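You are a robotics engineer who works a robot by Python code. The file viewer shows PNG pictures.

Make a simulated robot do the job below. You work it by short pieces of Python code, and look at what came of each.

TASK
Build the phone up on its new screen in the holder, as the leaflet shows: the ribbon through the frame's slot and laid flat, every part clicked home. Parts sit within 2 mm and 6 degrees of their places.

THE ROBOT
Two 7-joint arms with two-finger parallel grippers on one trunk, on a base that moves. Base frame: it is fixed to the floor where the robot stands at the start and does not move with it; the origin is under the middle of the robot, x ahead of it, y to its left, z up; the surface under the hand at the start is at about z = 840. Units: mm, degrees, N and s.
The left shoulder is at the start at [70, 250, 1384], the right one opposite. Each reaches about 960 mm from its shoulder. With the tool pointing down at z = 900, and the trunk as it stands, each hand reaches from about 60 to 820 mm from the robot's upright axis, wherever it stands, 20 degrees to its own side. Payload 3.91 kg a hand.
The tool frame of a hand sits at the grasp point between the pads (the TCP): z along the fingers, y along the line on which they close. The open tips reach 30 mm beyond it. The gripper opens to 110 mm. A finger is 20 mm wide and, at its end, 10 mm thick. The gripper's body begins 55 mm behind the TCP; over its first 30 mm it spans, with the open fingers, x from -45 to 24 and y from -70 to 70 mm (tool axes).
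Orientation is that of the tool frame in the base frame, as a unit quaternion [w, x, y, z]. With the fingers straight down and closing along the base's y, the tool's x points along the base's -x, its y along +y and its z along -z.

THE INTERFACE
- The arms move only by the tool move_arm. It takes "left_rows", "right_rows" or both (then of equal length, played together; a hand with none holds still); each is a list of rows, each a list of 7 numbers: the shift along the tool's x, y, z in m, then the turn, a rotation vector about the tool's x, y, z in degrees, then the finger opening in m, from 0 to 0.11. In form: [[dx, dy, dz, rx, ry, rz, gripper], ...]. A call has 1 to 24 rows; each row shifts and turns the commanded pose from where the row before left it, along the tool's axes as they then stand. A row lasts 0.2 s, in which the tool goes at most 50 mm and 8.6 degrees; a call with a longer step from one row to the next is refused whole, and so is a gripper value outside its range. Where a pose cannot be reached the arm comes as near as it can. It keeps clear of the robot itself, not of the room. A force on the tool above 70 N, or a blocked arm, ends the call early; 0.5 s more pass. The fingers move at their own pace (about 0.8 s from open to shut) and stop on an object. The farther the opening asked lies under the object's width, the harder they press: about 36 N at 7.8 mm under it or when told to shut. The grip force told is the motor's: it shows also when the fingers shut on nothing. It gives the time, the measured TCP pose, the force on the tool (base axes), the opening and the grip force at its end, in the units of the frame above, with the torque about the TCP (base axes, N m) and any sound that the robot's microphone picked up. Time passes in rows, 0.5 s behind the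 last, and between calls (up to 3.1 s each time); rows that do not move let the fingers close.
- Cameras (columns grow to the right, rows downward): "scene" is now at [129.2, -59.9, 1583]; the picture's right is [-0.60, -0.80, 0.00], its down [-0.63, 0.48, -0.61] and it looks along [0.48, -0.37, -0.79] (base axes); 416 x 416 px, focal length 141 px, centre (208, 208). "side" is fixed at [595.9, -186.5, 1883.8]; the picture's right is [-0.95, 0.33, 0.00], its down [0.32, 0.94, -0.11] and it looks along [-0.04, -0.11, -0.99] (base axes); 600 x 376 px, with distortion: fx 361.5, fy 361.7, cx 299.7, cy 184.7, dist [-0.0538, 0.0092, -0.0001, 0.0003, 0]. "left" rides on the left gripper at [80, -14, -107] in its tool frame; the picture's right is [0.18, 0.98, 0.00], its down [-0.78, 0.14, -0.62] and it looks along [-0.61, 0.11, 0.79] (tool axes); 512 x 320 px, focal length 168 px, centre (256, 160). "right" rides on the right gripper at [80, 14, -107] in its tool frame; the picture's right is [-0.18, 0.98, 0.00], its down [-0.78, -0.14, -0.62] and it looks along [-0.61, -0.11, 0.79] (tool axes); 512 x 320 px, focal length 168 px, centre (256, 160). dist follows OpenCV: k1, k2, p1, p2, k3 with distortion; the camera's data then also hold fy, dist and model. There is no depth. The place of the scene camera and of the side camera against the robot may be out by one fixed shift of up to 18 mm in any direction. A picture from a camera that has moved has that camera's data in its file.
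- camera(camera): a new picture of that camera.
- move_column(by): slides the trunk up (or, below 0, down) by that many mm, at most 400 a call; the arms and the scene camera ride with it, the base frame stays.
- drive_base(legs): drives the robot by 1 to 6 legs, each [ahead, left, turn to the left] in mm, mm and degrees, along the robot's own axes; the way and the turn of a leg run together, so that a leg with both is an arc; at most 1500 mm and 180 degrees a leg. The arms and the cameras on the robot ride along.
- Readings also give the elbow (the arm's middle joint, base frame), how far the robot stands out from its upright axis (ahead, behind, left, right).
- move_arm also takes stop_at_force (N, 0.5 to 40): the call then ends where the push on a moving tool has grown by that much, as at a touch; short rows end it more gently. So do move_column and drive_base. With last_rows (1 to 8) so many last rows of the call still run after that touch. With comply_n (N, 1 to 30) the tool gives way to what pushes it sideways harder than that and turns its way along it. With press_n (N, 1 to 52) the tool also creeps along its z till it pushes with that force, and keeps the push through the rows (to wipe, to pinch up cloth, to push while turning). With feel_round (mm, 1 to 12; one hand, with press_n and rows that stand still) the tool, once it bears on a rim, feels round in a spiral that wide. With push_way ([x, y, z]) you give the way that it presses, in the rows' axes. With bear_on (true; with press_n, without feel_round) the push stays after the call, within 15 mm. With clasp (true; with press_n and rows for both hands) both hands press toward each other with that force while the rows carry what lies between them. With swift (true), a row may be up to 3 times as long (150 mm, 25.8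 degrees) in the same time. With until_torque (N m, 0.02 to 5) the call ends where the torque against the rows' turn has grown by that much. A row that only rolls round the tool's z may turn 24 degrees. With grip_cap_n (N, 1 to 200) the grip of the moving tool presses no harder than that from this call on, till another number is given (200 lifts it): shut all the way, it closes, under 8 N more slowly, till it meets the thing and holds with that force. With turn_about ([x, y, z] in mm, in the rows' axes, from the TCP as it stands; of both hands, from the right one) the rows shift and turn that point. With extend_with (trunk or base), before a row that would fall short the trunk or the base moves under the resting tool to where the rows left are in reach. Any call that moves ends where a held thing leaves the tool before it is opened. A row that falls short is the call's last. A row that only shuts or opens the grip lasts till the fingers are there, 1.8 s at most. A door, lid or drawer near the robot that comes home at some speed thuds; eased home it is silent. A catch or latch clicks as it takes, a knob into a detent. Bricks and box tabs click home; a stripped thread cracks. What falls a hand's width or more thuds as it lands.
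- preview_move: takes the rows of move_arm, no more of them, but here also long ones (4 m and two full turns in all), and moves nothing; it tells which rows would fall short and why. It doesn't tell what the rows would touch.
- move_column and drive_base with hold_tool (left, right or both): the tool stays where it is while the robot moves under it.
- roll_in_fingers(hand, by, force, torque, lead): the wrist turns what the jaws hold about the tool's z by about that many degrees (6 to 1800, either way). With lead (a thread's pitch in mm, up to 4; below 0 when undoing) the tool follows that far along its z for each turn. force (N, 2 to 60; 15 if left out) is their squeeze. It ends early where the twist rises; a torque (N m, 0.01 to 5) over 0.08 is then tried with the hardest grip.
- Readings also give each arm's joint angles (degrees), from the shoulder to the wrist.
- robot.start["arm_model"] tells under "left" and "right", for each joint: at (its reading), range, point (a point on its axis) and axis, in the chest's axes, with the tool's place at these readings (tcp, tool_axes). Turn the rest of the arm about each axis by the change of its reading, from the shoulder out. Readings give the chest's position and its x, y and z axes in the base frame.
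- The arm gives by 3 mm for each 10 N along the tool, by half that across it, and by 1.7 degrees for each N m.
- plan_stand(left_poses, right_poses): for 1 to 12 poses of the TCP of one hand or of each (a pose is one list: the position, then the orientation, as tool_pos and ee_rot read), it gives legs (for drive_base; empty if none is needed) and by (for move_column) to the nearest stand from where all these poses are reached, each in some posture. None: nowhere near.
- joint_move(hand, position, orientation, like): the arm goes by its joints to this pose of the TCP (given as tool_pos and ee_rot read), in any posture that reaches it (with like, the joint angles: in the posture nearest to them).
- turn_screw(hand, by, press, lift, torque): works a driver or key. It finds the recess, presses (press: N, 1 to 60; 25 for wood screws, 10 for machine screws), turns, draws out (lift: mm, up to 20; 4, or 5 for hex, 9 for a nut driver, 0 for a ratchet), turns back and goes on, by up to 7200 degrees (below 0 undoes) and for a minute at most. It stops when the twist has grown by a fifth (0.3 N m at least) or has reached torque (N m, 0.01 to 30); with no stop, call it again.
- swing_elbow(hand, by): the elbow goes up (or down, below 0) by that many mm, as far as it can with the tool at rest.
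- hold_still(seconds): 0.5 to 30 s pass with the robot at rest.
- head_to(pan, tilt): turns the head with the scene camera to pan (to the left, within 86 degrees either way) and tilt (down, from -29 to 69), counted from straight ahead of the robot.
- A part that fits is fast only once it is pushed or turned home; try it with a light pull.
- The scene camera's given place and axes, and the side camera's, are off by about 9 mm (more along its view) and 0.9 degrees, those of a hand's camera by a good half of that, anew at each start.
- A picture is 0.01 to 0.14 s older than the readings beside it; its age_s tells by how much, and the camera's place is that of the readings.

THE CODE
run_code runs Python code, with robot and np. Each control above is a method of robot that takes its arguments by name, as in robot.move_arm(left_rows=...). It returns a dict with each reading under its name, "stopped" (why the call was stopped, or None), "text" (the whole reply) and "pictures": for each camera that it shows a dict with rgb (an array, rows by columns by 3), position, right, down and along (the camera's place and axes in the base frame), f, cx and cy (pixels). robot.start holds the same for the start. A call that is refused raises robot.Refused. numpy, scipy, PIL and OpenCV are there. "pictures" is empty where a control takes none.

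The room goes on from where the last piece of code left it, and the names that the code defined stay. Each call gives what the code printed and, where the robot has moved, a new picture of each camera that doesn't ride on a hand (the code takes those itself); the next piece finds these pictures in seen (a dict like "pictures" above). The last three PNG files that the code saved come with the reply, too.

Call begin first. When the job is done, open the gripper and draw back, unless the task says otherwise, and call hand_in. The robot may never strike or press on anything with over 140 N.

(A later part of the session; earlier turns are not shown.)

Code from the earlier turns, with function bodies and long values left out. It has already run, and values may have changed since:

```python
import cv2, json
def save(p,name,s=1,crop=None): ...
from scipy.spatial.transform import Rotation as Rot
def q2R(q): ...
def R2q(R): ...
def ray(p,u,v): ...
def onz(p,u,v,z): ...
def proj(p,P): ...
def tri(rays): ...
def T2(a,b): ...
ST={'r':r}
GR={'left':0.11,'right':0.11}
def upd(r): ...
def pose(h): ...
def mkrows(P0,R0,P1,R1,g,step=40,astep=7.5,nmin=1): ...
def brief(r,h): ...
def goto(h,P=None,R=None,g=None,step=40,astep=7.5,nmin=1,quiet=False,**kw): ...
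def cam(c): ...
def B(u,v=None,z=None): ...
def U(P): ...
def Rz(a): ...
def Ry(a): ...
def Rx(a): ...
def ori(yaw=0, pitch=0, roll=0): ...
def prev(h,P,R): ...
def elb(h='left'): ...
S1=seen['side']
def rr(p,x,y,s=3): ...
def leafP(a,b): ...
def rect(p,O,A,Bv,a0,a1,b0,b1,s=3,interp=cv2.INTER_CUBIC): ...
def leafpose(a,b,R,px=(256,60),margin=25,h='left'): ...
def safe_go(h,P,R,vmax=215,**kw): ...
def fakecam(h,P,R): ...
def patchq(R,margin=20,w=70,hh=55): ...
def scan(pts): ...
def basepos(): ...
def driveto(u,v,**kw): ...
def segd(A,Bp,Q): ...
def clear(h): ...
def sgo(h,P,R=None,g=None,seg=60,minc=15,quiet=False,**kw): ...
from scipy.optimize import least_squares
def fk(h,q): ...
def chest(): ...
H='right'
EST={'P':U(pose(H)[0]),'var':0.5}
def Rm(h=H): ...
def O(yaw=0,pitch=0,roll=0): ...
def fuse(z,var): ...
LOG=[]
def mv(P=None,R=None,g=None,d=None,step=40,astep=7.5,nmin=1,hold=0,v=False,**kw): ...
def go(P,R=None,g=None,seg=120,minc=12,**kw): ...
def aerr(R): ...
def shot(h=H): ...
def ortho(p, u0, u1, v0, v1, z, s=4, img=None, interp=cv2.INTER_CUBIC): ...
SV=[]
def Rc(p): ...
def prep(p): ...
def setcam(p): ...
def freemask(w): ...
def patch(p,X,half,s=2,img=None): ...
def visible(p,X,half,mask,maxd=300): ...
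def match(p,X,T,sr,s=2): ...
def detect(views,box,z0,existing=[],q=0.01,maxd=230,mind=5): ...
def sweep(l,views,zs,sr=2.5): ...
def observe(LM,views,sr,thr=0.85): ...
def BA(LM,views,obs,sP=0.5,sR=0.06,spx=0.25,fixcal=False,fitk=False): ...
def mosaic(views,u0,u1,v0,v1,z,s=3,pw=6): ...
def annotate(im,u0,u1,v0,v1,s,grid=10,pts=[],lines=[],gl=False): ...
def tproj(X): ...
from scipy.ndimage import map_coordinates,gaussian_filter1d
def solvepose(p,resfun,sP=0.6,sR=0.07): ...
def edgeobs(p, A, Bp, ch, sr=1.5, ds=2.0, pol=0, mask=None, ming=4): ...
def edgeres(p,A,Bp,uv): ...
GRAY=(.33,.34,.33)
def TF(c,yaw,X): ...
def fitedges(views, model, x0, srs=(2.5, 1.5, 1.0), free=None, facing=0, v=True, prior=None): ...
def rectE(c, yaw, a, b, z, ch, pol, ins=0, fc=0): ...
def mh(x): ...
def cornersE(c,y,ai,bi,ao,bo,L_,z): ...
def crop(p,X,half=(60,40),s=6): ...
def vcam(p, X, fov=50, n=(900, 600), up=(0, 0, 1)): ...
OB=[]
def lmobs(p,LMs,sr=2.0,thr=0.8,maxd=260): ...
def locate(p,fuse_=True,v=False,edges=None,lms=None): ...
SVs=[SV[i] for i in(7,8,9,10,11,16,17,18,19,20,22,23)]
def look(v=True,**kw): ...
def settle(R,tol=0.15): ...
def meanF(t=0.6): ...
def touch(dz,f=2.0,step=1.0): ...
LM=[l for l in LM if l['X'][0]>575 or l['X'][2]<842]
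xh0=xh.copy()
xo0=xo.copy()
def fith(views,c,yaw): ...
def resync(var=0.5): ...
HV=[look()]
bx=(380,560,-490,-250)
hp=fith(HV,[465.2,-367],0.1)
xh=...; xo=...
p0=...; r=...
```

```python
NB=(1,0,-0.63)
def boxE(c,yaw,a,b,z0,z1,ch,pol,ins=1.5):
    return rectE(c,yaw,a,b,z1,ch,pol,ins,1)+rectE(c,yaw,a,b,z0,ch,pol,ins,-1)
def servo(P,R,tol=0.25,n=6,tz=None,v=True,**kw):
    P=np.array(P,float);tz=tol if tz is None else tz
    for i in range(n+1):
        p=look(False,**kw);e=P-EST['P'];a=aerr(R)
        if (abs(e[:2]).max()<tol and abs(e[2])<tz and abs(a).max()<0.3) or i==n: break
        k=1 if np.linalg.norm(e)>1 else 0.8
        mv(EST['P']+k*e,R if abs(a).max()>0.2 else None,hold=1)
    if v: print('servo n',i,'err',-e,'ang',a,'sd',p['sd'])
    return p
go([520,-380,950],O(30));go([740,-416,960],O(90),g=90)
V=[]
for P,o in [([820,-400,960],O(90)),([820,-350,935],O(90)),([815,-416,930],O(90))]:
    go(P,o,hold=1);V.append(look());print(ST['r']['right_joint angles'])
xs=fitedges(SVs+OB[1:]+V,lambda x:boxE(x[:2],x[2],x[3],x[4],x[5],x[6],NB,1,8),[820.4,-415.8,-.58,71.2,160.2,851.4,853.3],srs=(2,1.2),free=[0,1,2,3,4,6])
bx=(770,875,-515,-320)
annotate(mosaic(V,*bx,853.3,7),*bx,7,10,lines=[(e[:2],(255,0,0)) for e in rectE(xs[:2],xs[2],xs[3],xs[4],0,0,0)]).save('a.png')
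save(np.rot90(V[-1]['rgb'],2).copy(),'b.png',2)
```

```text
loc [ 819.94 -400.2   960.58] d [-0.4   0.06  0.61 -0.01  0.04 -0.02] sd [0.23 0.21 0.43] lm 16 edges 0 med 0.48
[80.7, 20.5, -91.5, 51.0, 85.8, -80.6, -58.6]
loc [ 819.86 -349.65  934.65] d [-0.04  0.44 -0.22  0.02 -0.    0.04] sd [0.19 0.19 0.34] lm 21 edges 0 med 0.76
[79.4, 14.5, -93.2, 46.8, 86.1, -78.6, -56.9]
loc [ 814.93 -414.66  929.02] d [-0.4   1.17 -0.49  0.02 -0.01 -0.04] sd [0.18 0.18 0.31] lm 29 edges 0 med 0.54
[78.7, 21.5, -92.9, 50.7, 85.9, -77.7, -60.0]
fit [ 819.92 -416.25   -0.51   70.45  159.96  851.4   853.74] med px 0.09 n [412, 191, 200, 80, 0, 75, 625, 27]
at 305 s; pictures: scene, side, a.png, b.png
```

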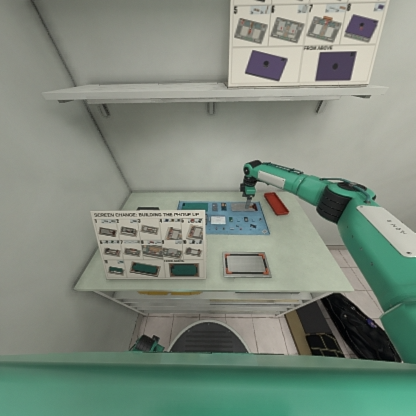

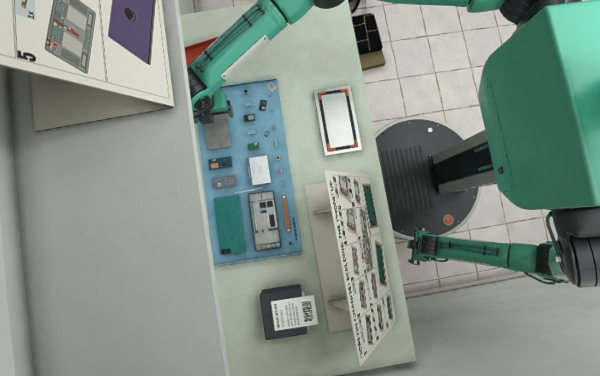

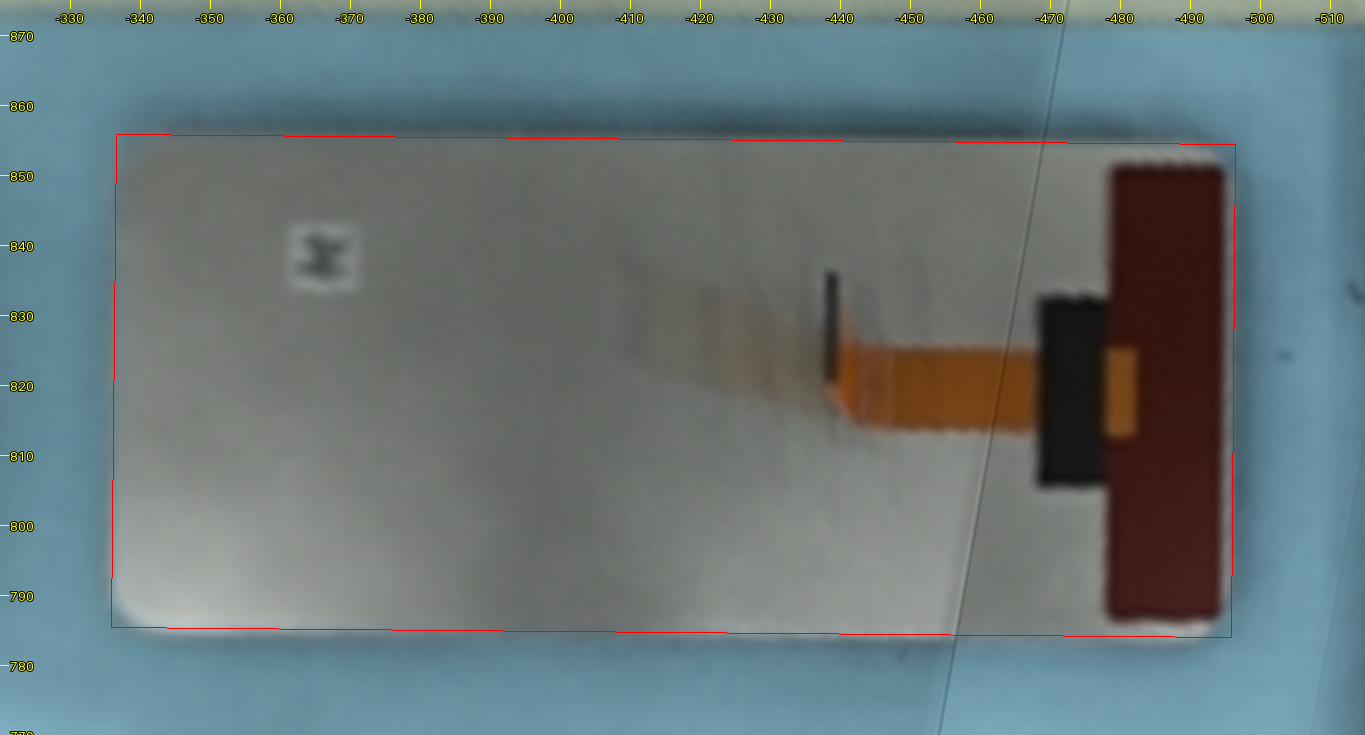

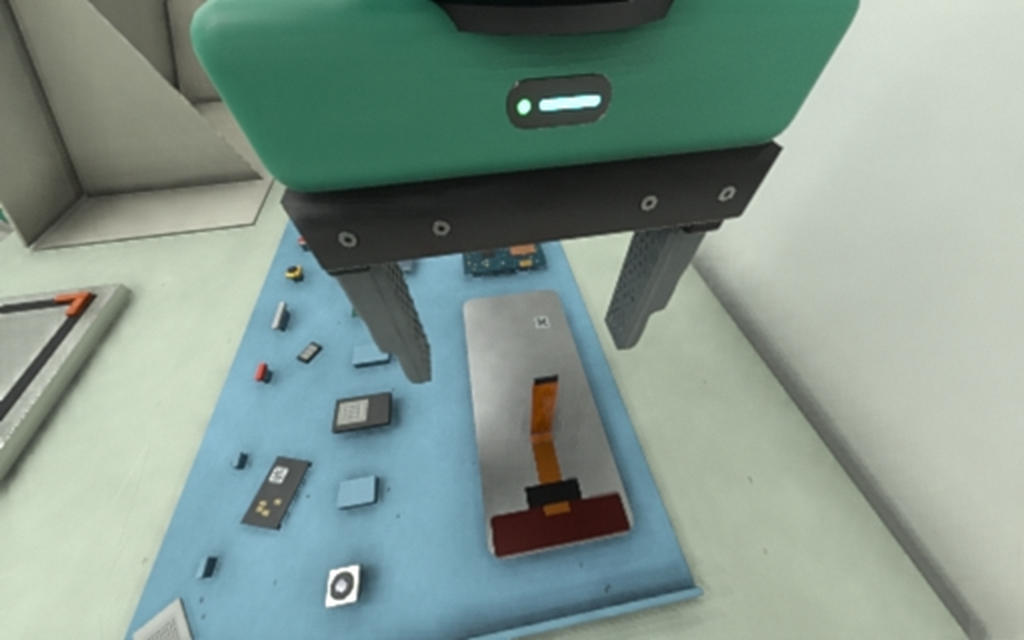

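```python
def oray(p,u,v,z): 
    d=np.array([u,v,z])-p['position'];return p['position'],d/np.linalg.norm(d)
print(tri([oray(V[1],828.5,-438.8,853.3),ray(V[2],512-546/2,320-376.5/2),ray(OB[2],512-849/3,320-438/3),ray(SV[8],512-896/3,320-381/3)]))
def screenE(c,y,z=853.5):
    DR=(0,1,0)
    return [(*TF(c,y,s),DR,-1,0) for s in ([[32.6,-78.2,z+.3],[32.6,-63.5,z+.3]],[[-32.6,-63.5,z+.3],[-32.6,-78.2,z+.3]],[[31,-62.2,z+.3],[15,-62.2,z+.3]],[[-15,-62.2,z+.3],[-31,-62.2,z+.3]])]
xs[0]=819.7
EM=boxE(xs[:2],xs[2],*xs[3:],NB,1,8)
Rg=O(90+xs[2])
mv([819.7,-416.2,895],Rg,g=84,hold=1)
p=servo([819.7,-416.2,889],Rg,edges=EM)
p=servo([819.7,-416.2,881.0],Rg,edges=EM)
im,vc=vcam(p,[819.7,-420,853],130,(1300,900));save(im,'a.png')
```

```text
(array([ 820.04, -438.59,  912.64]), [0.5108631381863847, 0.7213212391267613, 1.316727863823167, 1.8400052195066319])
servo n 6 err [-0.41  0.23 -0.87] ang [-0.16 -0.01 -0.02] sd [0.07 0.07 0.14]
servo n 5 err [-0.12 -0.11  0.2 ] ang [-0.16 -0.01 -0.02] sd [0.07 0.06 0.14]
at 312 s; pictures: scene, side, a.png
```

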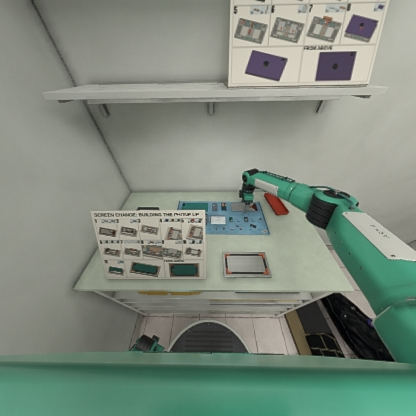

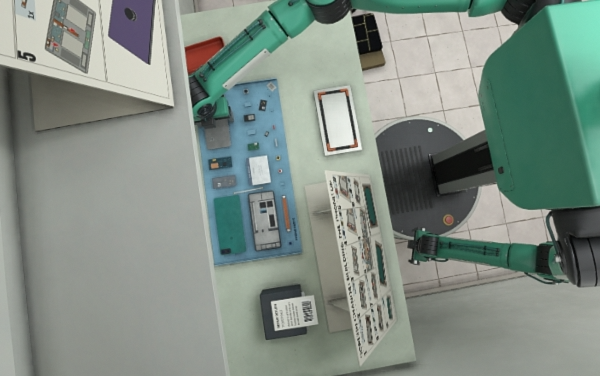

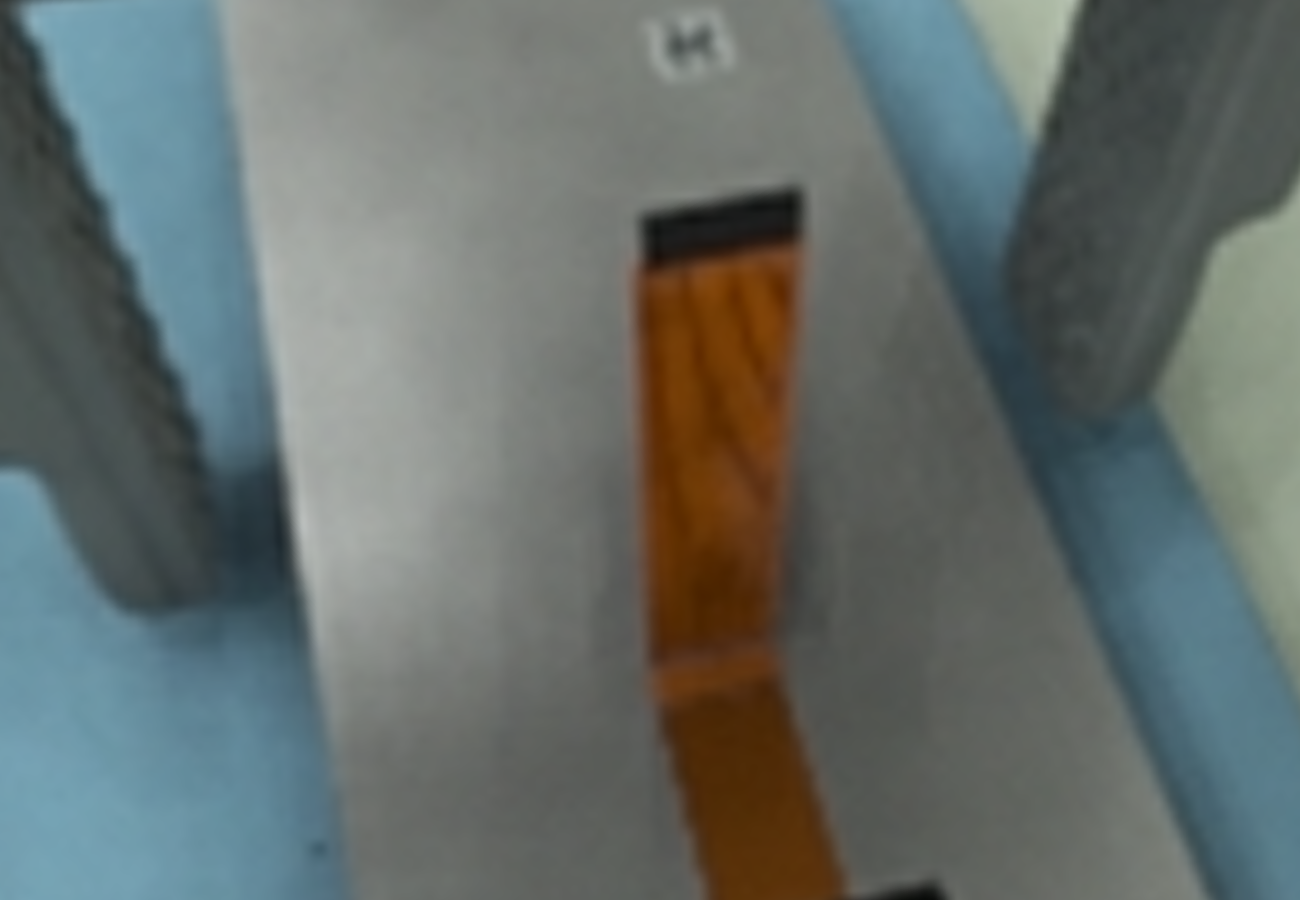

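```python
def grip(g=0,cap=10):
    GR[H]=g/1000
    r=upd(robot.move_arm(right_rows=[[0,0,0,0,0,0,GR[H]]]*3,grip_cap_n=cap));LOG.append(r['text'])
    r=mv(hold=2,v=True);return r
def pseudo(p,g):
    q={k:v for k,v in p.items()};q['Pt']=g['Pt'].copy();q['Rt']=g['Rt'].copy();setcam(q);return q
G0=p
r=grip(0,10)
p=look(edges=[]);G1=p
mv(d=[0,0,12],step=4,hold=1,v=True)
p=look(edges=[]);q=pseudo(p,G0)
x=fitedges([q],lambda x:boxE(x[:2],x[2],x[3],x[4],x[5],x[6],NB,1,8),xs,srs=(2,1.2),free=[0,1,2])
x=fitedges([G0],lambda x:boxE(x[:2],x[2],x[3],x[4],x[5],x[6],NB,1,8),xs,srs=(2,1.2),free=[0,1,2])
bx=(770,875,-515,-370)
save(np.hstack([np.array(annotate(ortho(a,*bx,853.5,5),*bx,5,10,lines=[(e[:2],(255,0,0)) for e in rectE(xs[:2],xs[2],xs[3],xs[4],0,0,0)])) for a in(G0,q)]),'a.png')
```

```text
P [ 819.59 -416.36  881.27] F [-0.34  0.75 -0.1 ] w 70.9 gf 7.5
loc [ 820.25 -416.14  881.77] d [ 0.21  0.37  0.45 -0.02  0.02 -0.02] sd [0.17 0.16 0.27] lm 28 edges 0 med 0.86
P [ 820.24 -416.19  893.86] F [-0.23 -0.96 -0.5 ] w 70.9 gf 7.4
loc [ 820.08 -415.68  893.95] d [-0.31  0.64  0.14 -0.02  0.04 -0.03] sd [0.14 0.16 0.25] lm 33 edges 0 med 0.72
fit [ 819.02 -416.88   -0.89   70.45  159.96  851.4   853.74] med px 0.06 n [43, 0, 26, 0, 0, 0, 0, 27]
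fit [ 819.63 -416.21   -0.56   70.45  159.96  851.4   853.74] med px 0.082 n [49, 0, 65, 0, 0, 0, 0, 27]
at 316 s; pictures: scene, side, a.png
```

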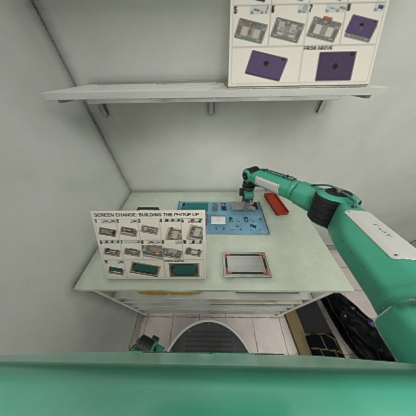

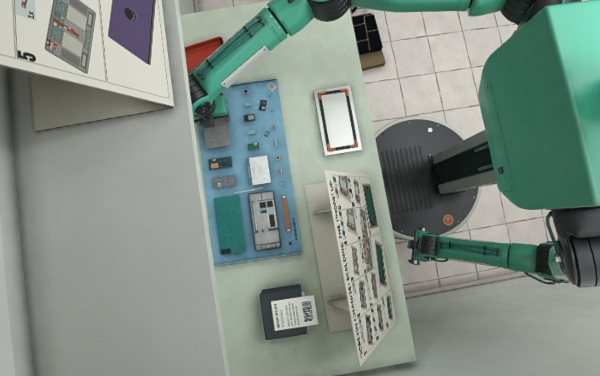

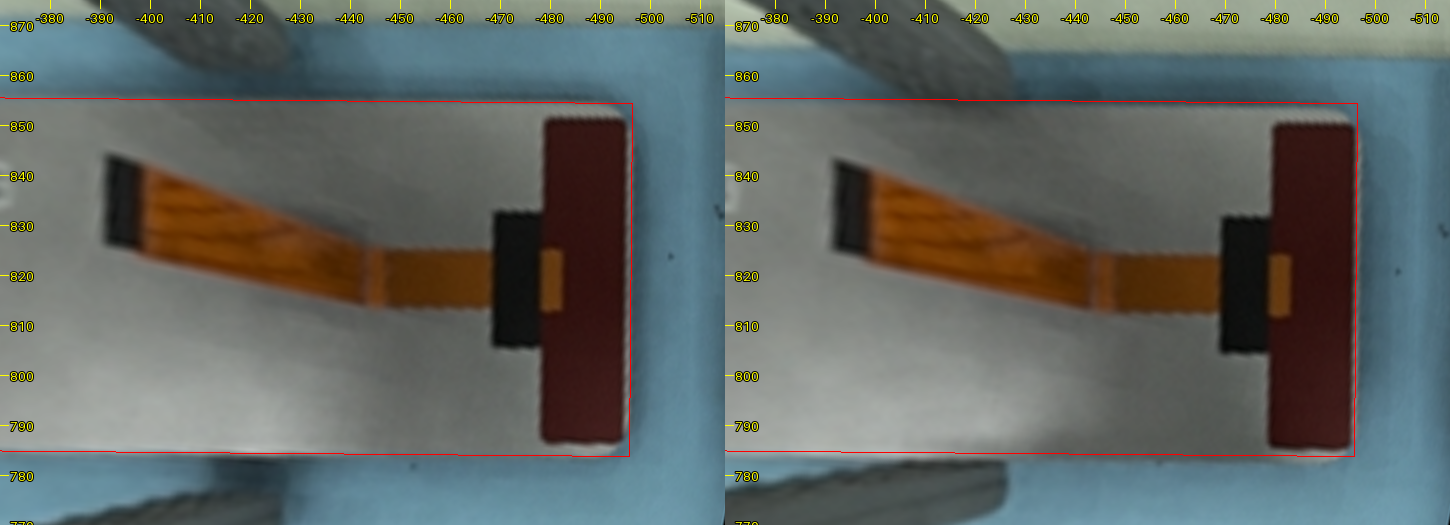

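```python
HELD={}
def sethold(g,c,yaw,z0,a,b,z1):
    HELD.clear();HELD.update(Pg=g['Pt'].copy(),Rg=g['Rt'].copy(),c=np.array([c[0],c[1],z0]),yaw=yaw,g=g)
    box=TF(c,yaw,[[i*(a/2+1.2),j*(b/2+1.2),z] for i in(-1,1) for j in(-1,1) for z in(z0,z1)])
    HELD['box']=(box-g['Pt'])@g['Rt']
def toolfor(c,yaw,z0):
    Q=Rz(yaw-HELD['yaw']);return np.array([c[0],c[1],z0])+Q@(HELD['Pg']-HELD['c']),Q@HELD['Rg']
def partpose(p):
    M=p['Rt']@HELD['Rg'].T;c=p['Pt']+M@(HELD['c']-HELD['Pg']);rv=np.degrees(Rot.from_matrix(M@Rz(HELD['yaw'])).as_euler('xyz'));return c,rv
def look(v=True,**kw):
    p=shot();m=freemask(p['w'])
    if HELD: cv2.fillConvexPoly(m,cv2.convexHull(np.round(tproj(HELD['box'])).astype(np.int32)),0)
    p['mask']=cv2.erode(m,np.ones((3,3)),borderValue=0)
    return locate(p,v=v,**kw)
def droplm(c,a,b,yaw=0,zmin=845.5):
    global LM
    LM=[l for l in LM if not((abs(Rz(-yaw)@(l['X']-[c[0],c[1],0]))[:2]<[a/2+4,b/2+4]).all())]
droplm(xs[:2],72,161)
sethold(G0,[819.09,-416.88],-0.89,851.4,71.2,160,853.6)
HC=np.array([465.15,-366.72]);HY=0.23
mv(d=[0,0,30],step=15)
P,R=toolfor(HC,HY,890);go(P,R,step=25)
P,R=toolfor(HC,HY,860);mv(P,R,step=15,hold=1);p=servo(P,R,0.3,3)
q=pseudo(p,G0);q.pop('mask');x=fitedges([q],lambda x:boxE(x[:2],x[2],x[3],x[4],x[5],x[6],GRAY,1,8),[819.02,-416.88,-.89,*xs[3:]],srs=(1.2,1.2),free=[0,1,2])
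print(partpose(p))
bx=(400,530,-470,-330)
annotate(ortho(p,*bx,858,8),*bx,8,10).save('a.png')
```

```text
servo n 1 err [ 0.06 -0.07  0.02] ang [-0.08 -0.03 -0.11] sd [0.06 0.05 0.14]
fit [ 818.89 -417.64   -1.1    70.45  159.96  851.4   853.74] med px 0.231 n [44, 0, 27, 0, 0, 0, 0, 27]
(array([ 465.22, -366.81,  860.02]), array([-0.03, -0.03,  0.15]))
at 323 s; pictures: scene, side, a.png
```

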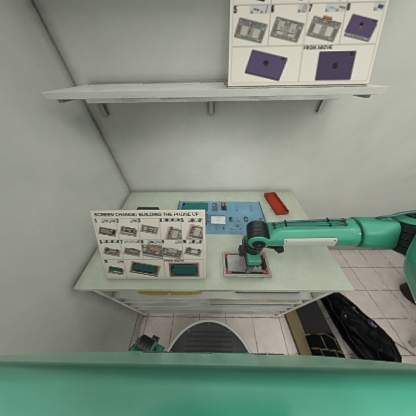

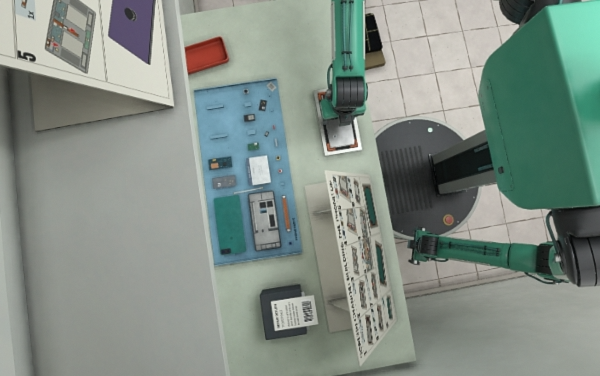

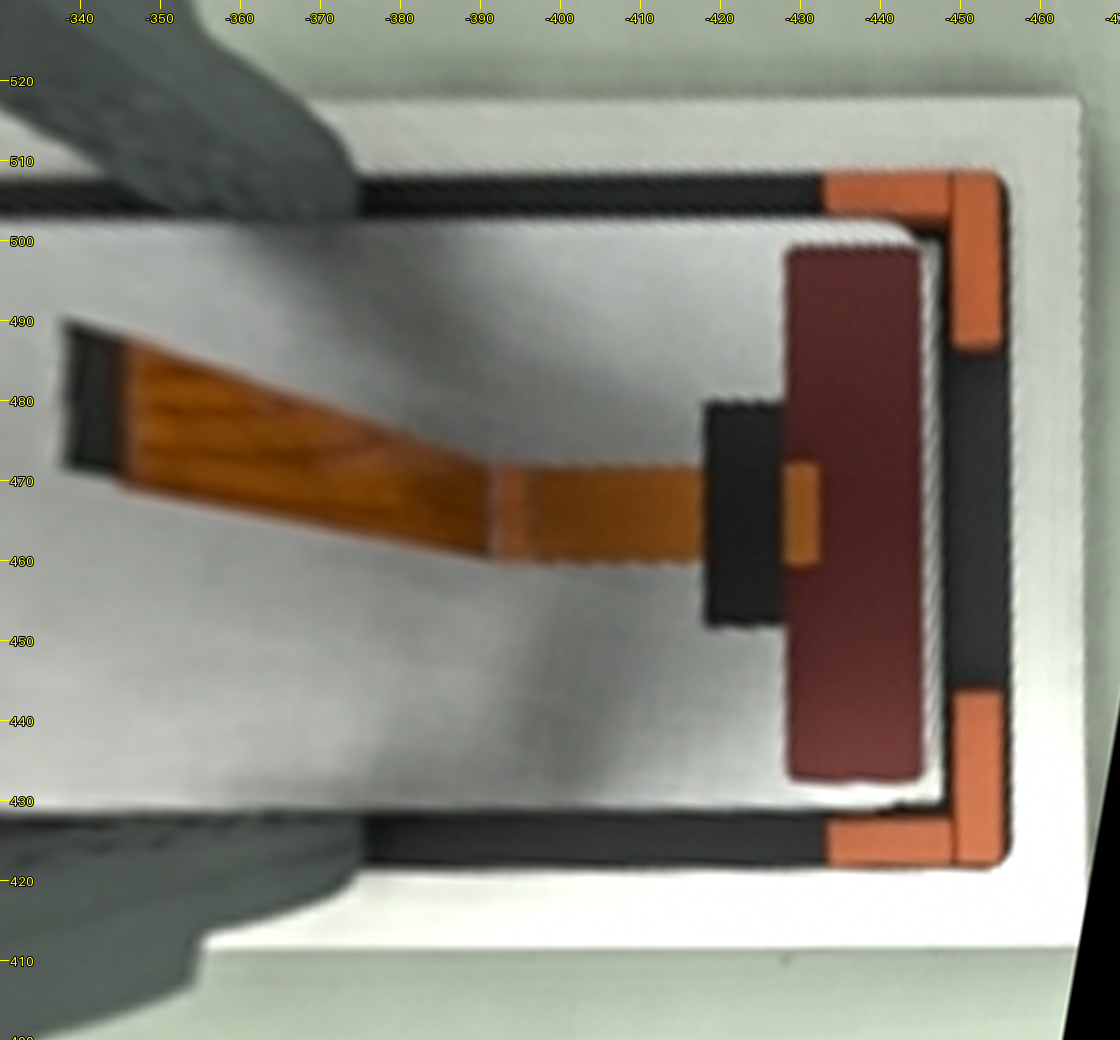

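```python
def align2d(ref,cur,c,yaw,z,box,s=4,excl=True,v=True,rot=True):
    # box=(a0,a1,b0,b1) in part axes; returns new centre and yaw of the part in view cur
    aa,bb=np.meshgrid(np.arange(box[0],box[1]+1e-6,1/2.),np.arange(box[2],box[3]+1e-6,1/2.));L_=np.c_[aa.ravel(),bb.ravel(),np.full(aa.size,z)]
    def samp(p,X):
        uv=proj(p,X);return np.stack([map_coordinates(p['rgb'][...,k].astype(np.float32),[uv[:,1]-.5,uv[:,0]-.5],order=1) for k in range(3)],1),uv
    X0=TF(c,yaw,L_);I0,uv=samp(ref,X0);ok=(uv>2).all(1)&(uv[:,0]<510)&(uv[:,1]<318)
    if excl:
        for p in(ref,cur):
            m=freemask(p['w']);u2=np.clip(proj(p,X0).astype(int),0,[511,319]);ok&=m[u2[:,1],u2[:,0]]>0
    L_=L_[ok];I0=I0[ok]
    def f(x):
        I,_=samp(cur,TF(c+x[:2],yaw+(x[2] if rot else 0),L_));A=np.c_[I.ravel(),np.ones(I.size)];k=np.linalg.lstsq(A,I0.ravel(),rcond=None)[0];return A@k-I0.ravel()
    best=min(([a,b,0] for a in(-1.5,0,1.5) for b in(-1.5,0,1.5)),key=lambda x:(f(np.array(x,float))**2).sum())
    sres=least_squares(f,np.array(best,float)+.01,diff_step=None,jac=lambda x:np.stack([(f(x+d)-f(x-d))/.2 for d in np.eye(3)*.1],1),loss='soft_l1',f_scale=8)
    if v: print('align shift',sres.x,'rms',np.sqrt((sres.fun**2).mean()).round(1),'n',len(L_))
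    return np.array(c)+sres.x[:2],yaw+sres.x[2]
c,y=align2d(G0,pseudo(p,G0),np.array([819.7,-416.2]),-0.55,853.7,(-34,34,-79,-35))
print(c,y)
```

```text
align shift [-1.02 -0.65 -0.06] rms 10.9 n 12193
[ 818.68 -416.85] -0.6060239134823612
at 323 s; pictures: none, as the robot has not moved
```

```python
sethold(G0,[818.85,-416.86],-0.65,851.4,72,160.3,853.6)
P,R=toolfor(HC,HY,854.3);mv(P,R,step=3,hold=1);p=servo(P,R,0.2,6,tz=.5);print(partpose(p))
r=mv(d=[0,0,-2.5],step=.5,stop_at_force=2,v=True);p=look();print(partpose(p))
```

```text
servo n 4 err [0.17 0.09 0.07] ang [ 0.01 -0.1   0.13] sd [0.06 0.04 0.13]
(array([ 465.34, -366.6 ,  854.37]), array([ 0.07, -0.04,  0.39]))
P [ 465.82 -366.23  882.7 ] F [ 0.11 -0.59 -0.6 ] w 70.9 gf 7.3 stopped in row 5 (right hand): the force on the tool changed by as much as was asked; the commanded pose now lies on the row's line, as far along as the tool got
loc [ 465.71 -366.69  882.98] d [-0.69 -0.1   0.17 -0.03 -0.01  0.02] sd [0.06 0.04 0.13] lm 2 edges 10 med 0.25
(array([ 464.99, -367.23,  853.18]), array([ 0.03, -0.  ,  0.39]))
at 328 s; pictures: scene, side
```

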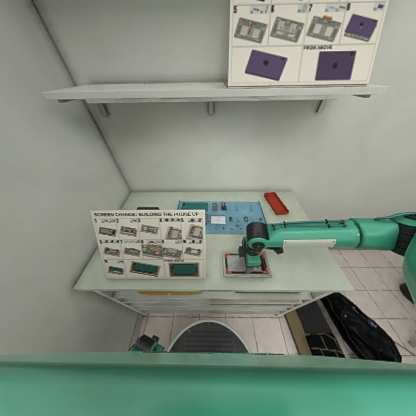

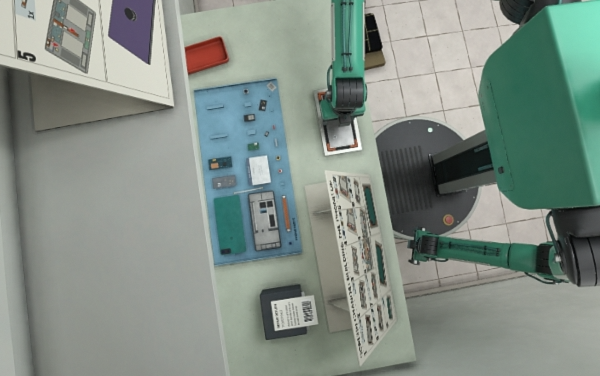

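```python
P,R=toolfor(HC,HY,853.5);p=servo(P,R,0.22,8,tz=.35);print(partpose(p))
c,rv=partpose(p)
if abs(c[:2]-HC).max()<0.3:
    r=mv(g=78,hold=2,v=True);HELD.clear()
    p=look();V=[p]
    mv(d=[0,0,15],g=90,step=5);mv([465,-367,950],step=20);mv([480,-320,950],O(90),hold=1);V.append(look())
    for p in V: print(align2d(G0,p,np.array([0,0]),0,0,(0,1,0,1)) if 0 else '',end='')
    bx=(410,520,-470,-265)
    save(np.vstack([np.array(annotate(ortho(p,*bx,854.5,6),*bx,6,10)) for p in V]),'a.png')
```

```text
servo n 8 err [-0.04  0.17  0.4 ] ang [0.14 0.24 0.13] sd [0.06 0.04 0.13]
(array([ 465.01, -366.5 ,  853.9 ]), array([0.11, 0.2 , 0.41]))
P [ 465.76 -366.04  883.66] F [0.25 0.86 0.  ] w 78.0 gf 0.4
loc [ 465.71 -366.01  883.06] d [-0.45 -0.   -0.22 -0.03 -0.01  0.03] sd [0.05 0.04 0.12] lm 2 edges 15 med 0.23
loc [ 480.   -320.42  950.14] d [-0.09 -0.04  0.19  0.01  0.01 -0.03] sd [0.14 0.23 0.22] lm 0 edges 10 med 0.13
at 337 s; pictures: scene, side, a.png
```

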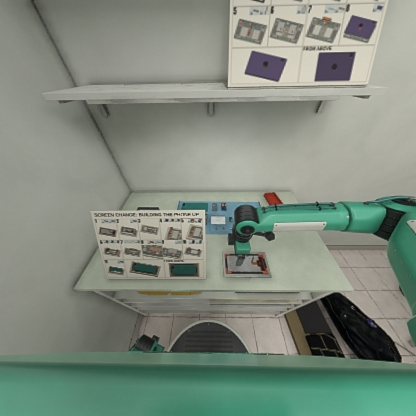

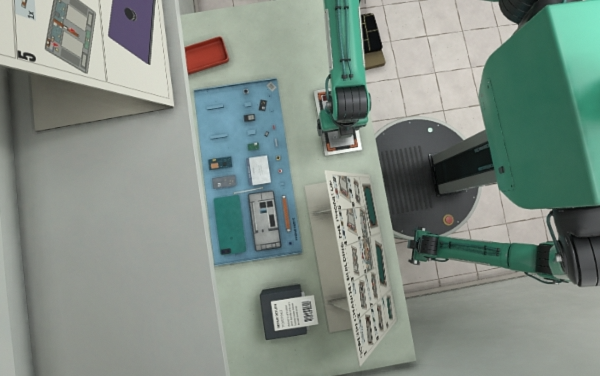

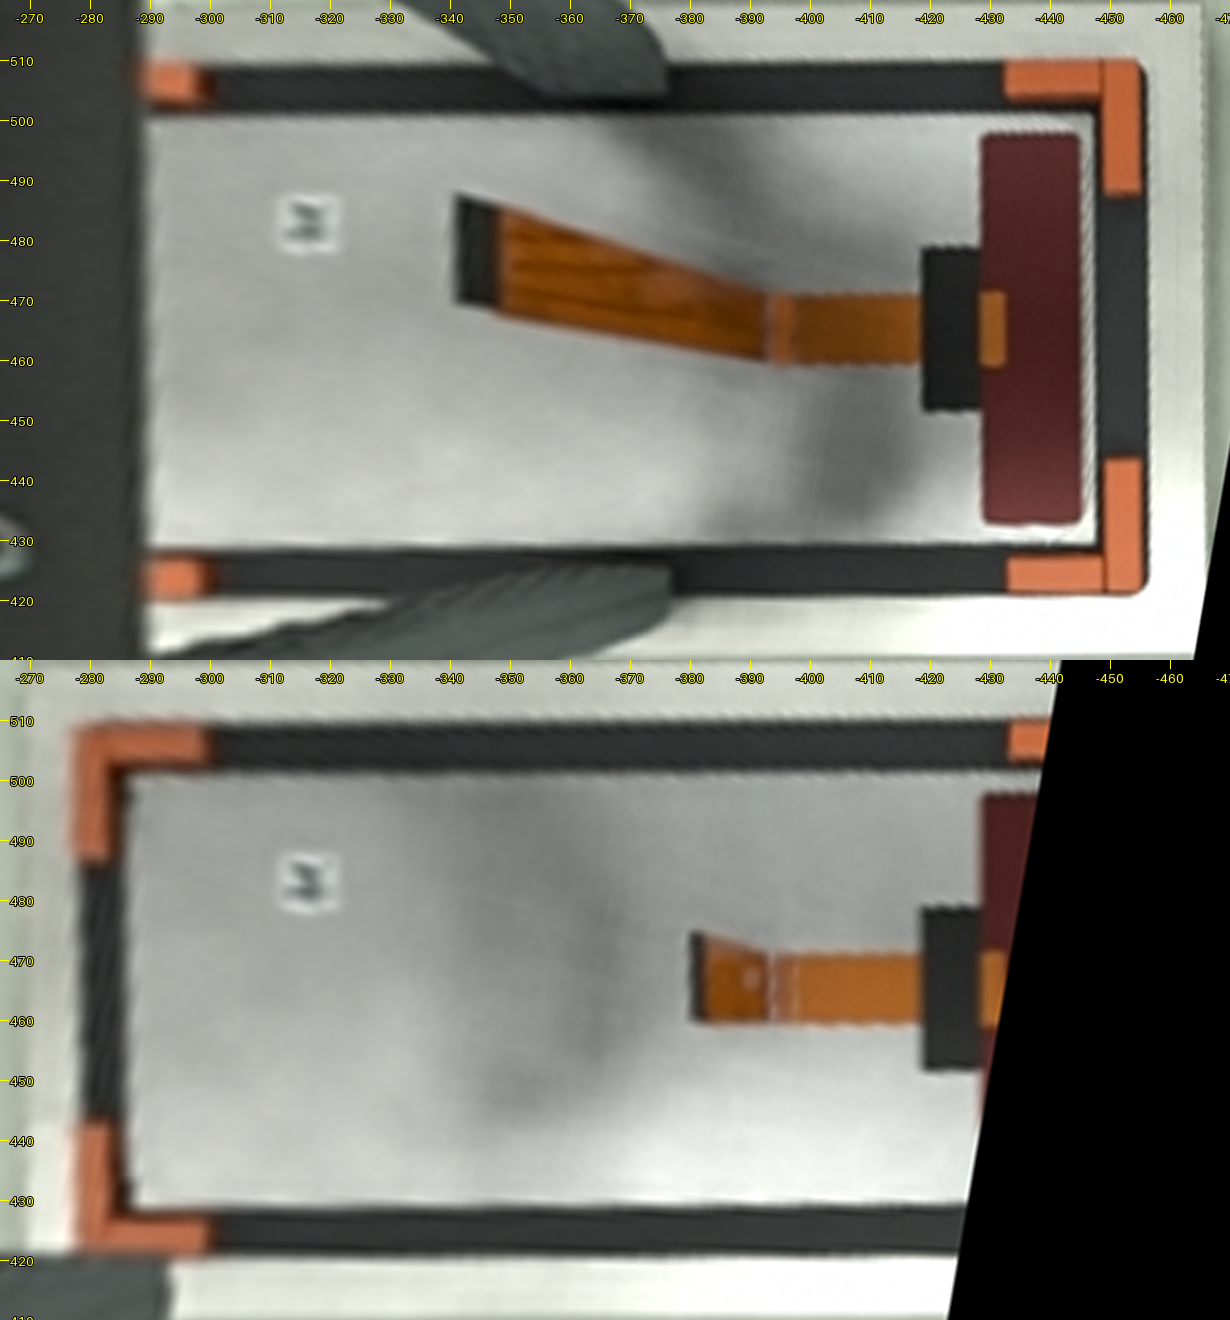

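```python
EDG=[e for e in mh(xh)[8:]]+cornersE(xo[:2],*xo[2:])
def push(f=10,depth=None,step=0.5,v=True):
    # plain push with force stop, then back to the start height
    r=mv(d=[0,0,-(depth or f*0.35+2)],step=step,stop_at_force=f,v=v);return r
def sounds(n=6): 
    for t in LOG[-n:]:
        for l in t.split('\n'):
            if 'sound' in l or 'click' in l or 'heard' in l: print(l)
go([465,-345,950],O(0),g=0);mv([465,-345,890],step=15,hold=1);p=servo([465,-345,888],O(0),.5,2)
p,F=touch(6,2,.5)
r=push(12);p=look();mv(d=[0,0,8]);sounds()
```

```text
servo n 1 err [-0.17  0.32  0.35] ang [ 0.25 -0.21  0.17] sd [0.07 0.08 0.09]
P [ 464.95 -344.7   884.5 ] F [-0.11  0.59  0.6 ] w 0.0 gf 0.0 stopped in row 12 (right hand): the force on the tool changed by as much as was asked; the commanded pose now lies on the row's line, as far along as the tool got
touch: vis z 883.86 read z 884.50 cam z 884.67 F [-0.27  0.38  0.82] sd [0.07 0.08 0.09]
P [ 464.86 -345.23  884.6 ] F [ 0.21 -0.57  0.1 ] w 0.0 gf 0.0 stopped in row 11 (right hand): the force on the tool changed by as much as was asked; the commanded pose now lies on the row's line, as far along as the tool got
loc [ 464.67 -345.3   883.91] d [ 0.29  0.21 -0.71  0.03  0.02  0.  ] sd [0.07 0.08 0.09] lm 0 edges 13 med 0.36
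at 350 s; pictures: scene, side
```

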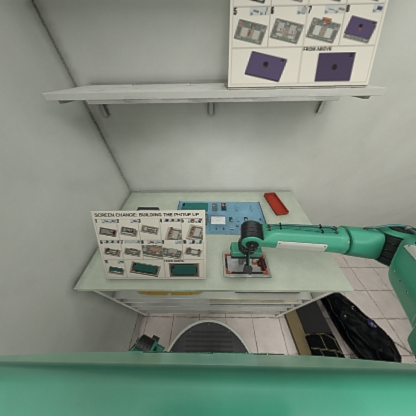

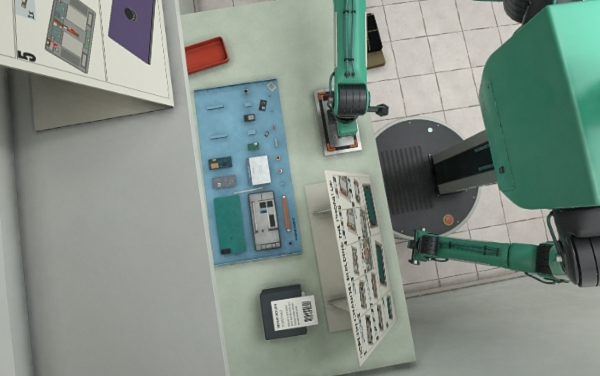

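```python
mv([465,-345,960],step=25);go([640,-330,960],O(45));go([720,-230,930],O(90),g=88)
FV=[]
for P,o in [([735,-160,915],O(90)),([735,-100,905],O(90)),([740,-40,905],O(90)),([760,-70,905],O(40)),([770,-140,905],O(20))]:
    go(P,o,hold=1,seg=50);FV.append(look(edges=[]));print(ST['r']['right_joint angles'],{k:round(x) for k,x in clear(H).items()})
bx=(675,770,-200,-10)
annotate(mosaic(FV,*bx,853.3,8),*bx,8,10).save('a.png')
save(np.rot90(FV[1]['rgb'],2).copy(),'b.png',3)
```

```text
loc [ 734.97 -158.53  915.39] d [-0.03  0.39  0.21  0.01  0.01 -0.02] sd [0.09 0.08 0.13] lm 48 edges 0 med 0.29
[75.1, 1.8, -90.7, 54.7, 78.1, -80.5, -36.1] {'fore': 77, 'upper': 207, 'hand': 93, 'cam': 168, 'wall': 732, 'table': 268}
loc [ 735.42 -100.56  905.52] d [-0.03 -0.16  0.11 -0.01  0.01 -0.02] sd [0.09 0.08 0.16] lm 40 edges 0 med 0.53
[74.2, -7.7, -91.0, 43.0, 78.3, -79.2, -37.4] {'fore': 39, 'upper': 146, 'hand': 82, 'cam': 145, 'wall': 666, 'table': 266}
Traceback (most recent call last):
  File "code54", line 5, in <module>
    go(P,o,hold=1,seg=50);FV.append(look(edges=[]));print(ST['r']['right_joint angles'],{k:round(x) for k,x in clear(H).items()})
    ~~^^^^^^^^^^^^^^^^^^^
  File "code28", line 40, in go
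    if c1<minc and c1<c0-1: raise Exception('clearance %s'%c)
                            ^^^^^^^^^^^^^^^^^^^^^^^^^^^^^^^^^
Exception: clearance {'fore': np.float64(-13.467595806553312), 'upper': np.float64(79.71170853734927), 'hand': np.float64(94.12921798916167), 'cam': np.float64(130.5436561975255), 'wall': np.float64(566.5359519337744), 'table': np.float64(272.20000000000005)}
at 363 s; pictures: scene, side
```

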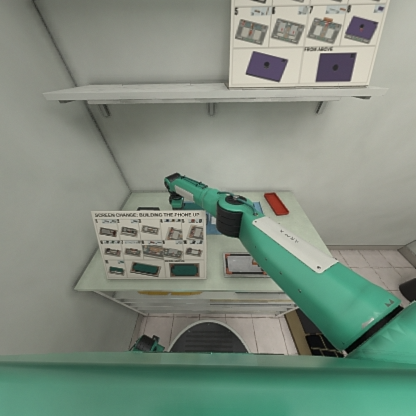

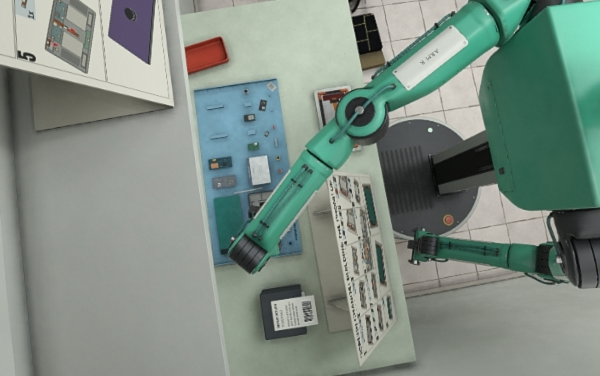

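```python
print(LOG[-1])
go([735,-100,905],O(90),seg=35);print(clear(H))
go([735,-170,915],O(90),seg=50);print(clear(H))
s=cam('side')
a=S1['rgb'][150:376,290:410];b=s['rgb'][150:376,290:410];save(np.hstack([a,b]),'c.png',4)
bx=(675,770,-200,-10)
annotate(mosaic(FV+SV[12:16],*bx,853.3,8),*bx,8,10).save('a.png')
save(np.rot90(FV[1]['rgb'],2).copy(),'b.png',3)
```

```text
time_s: 362.5
left_tool_pos: [198.2, 39.9, 455.5]
left_ee_rot: [-0.01, 0.25, 0.968, 0.031]
left_ft_force: [-0.3, 0.6, 0.1]
left_wrist_torque: [-0.01, -0.04, 0.01]
left_gripper_width: 110.1
left_grasp_force: 0.1
left_joint angles: [-27.6, 12.3, -15.4, 75.0, 0.3, -47.0, 0.5]
left_elbow: [-26.4, 135.4, 918.8]
right_tool_pos: [719.6, -175.2, 906.3]
right_ee_rot: [0.002, -0.644, 0.765, 0.0]
right_ft_force: [-1.1, 0.3, 0.1]
right_wrist_torque: [0.01, -0.02, -0.02]
right_gripper_width: 87.7
right_grasp_force: 0.1
right_joint angles: [73.7, -22.7, -89.1, 19.5, 78.1, -78.0, -47.0]
right_elbow: [402.8, -355.9, 1177.2]
right joints allow a turn about the tool's z of: [220.0, -120.0]
trunk travel left (down, up): [-712.0, 228.0]
robot x, y, heading: [10.4, -207.0, -10.1]
stands out: [756.0, 290.0, 402.0, 326.0]
chest position: [10.9, -205.7, 1277.4]
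chest axes: [[0.984, -0.1779, -0.0024], [0.1779, 0.984, -0.0015], [0.0027, 0.0011, 1.0]]
head pan, tilt: [-0.1, 45.0]
stops so far: 1
{'fore': np.float64(39.14902593757833), 'upper': np.float64(148.70655682048104), 'hand': np.float64(81.88954460825744), 'cam': np.float64(145.2771239971495), 'wall': np.float64(669.9392784106517), 'table': np.float64(262.20000000000005)}
{'fore': np.float64(86.14916147562337), 'upper': np.float64(220.20463049323087), 'hand': np.float64(99.1998641185138), 'cam': np.float64(172.95298273489482), 'wall': np.float64(745.6947865213253), 'table': np.float64(264.0999999999999)}
at 366 s; pictures: scene, side, c.png, a.png, b.png
```

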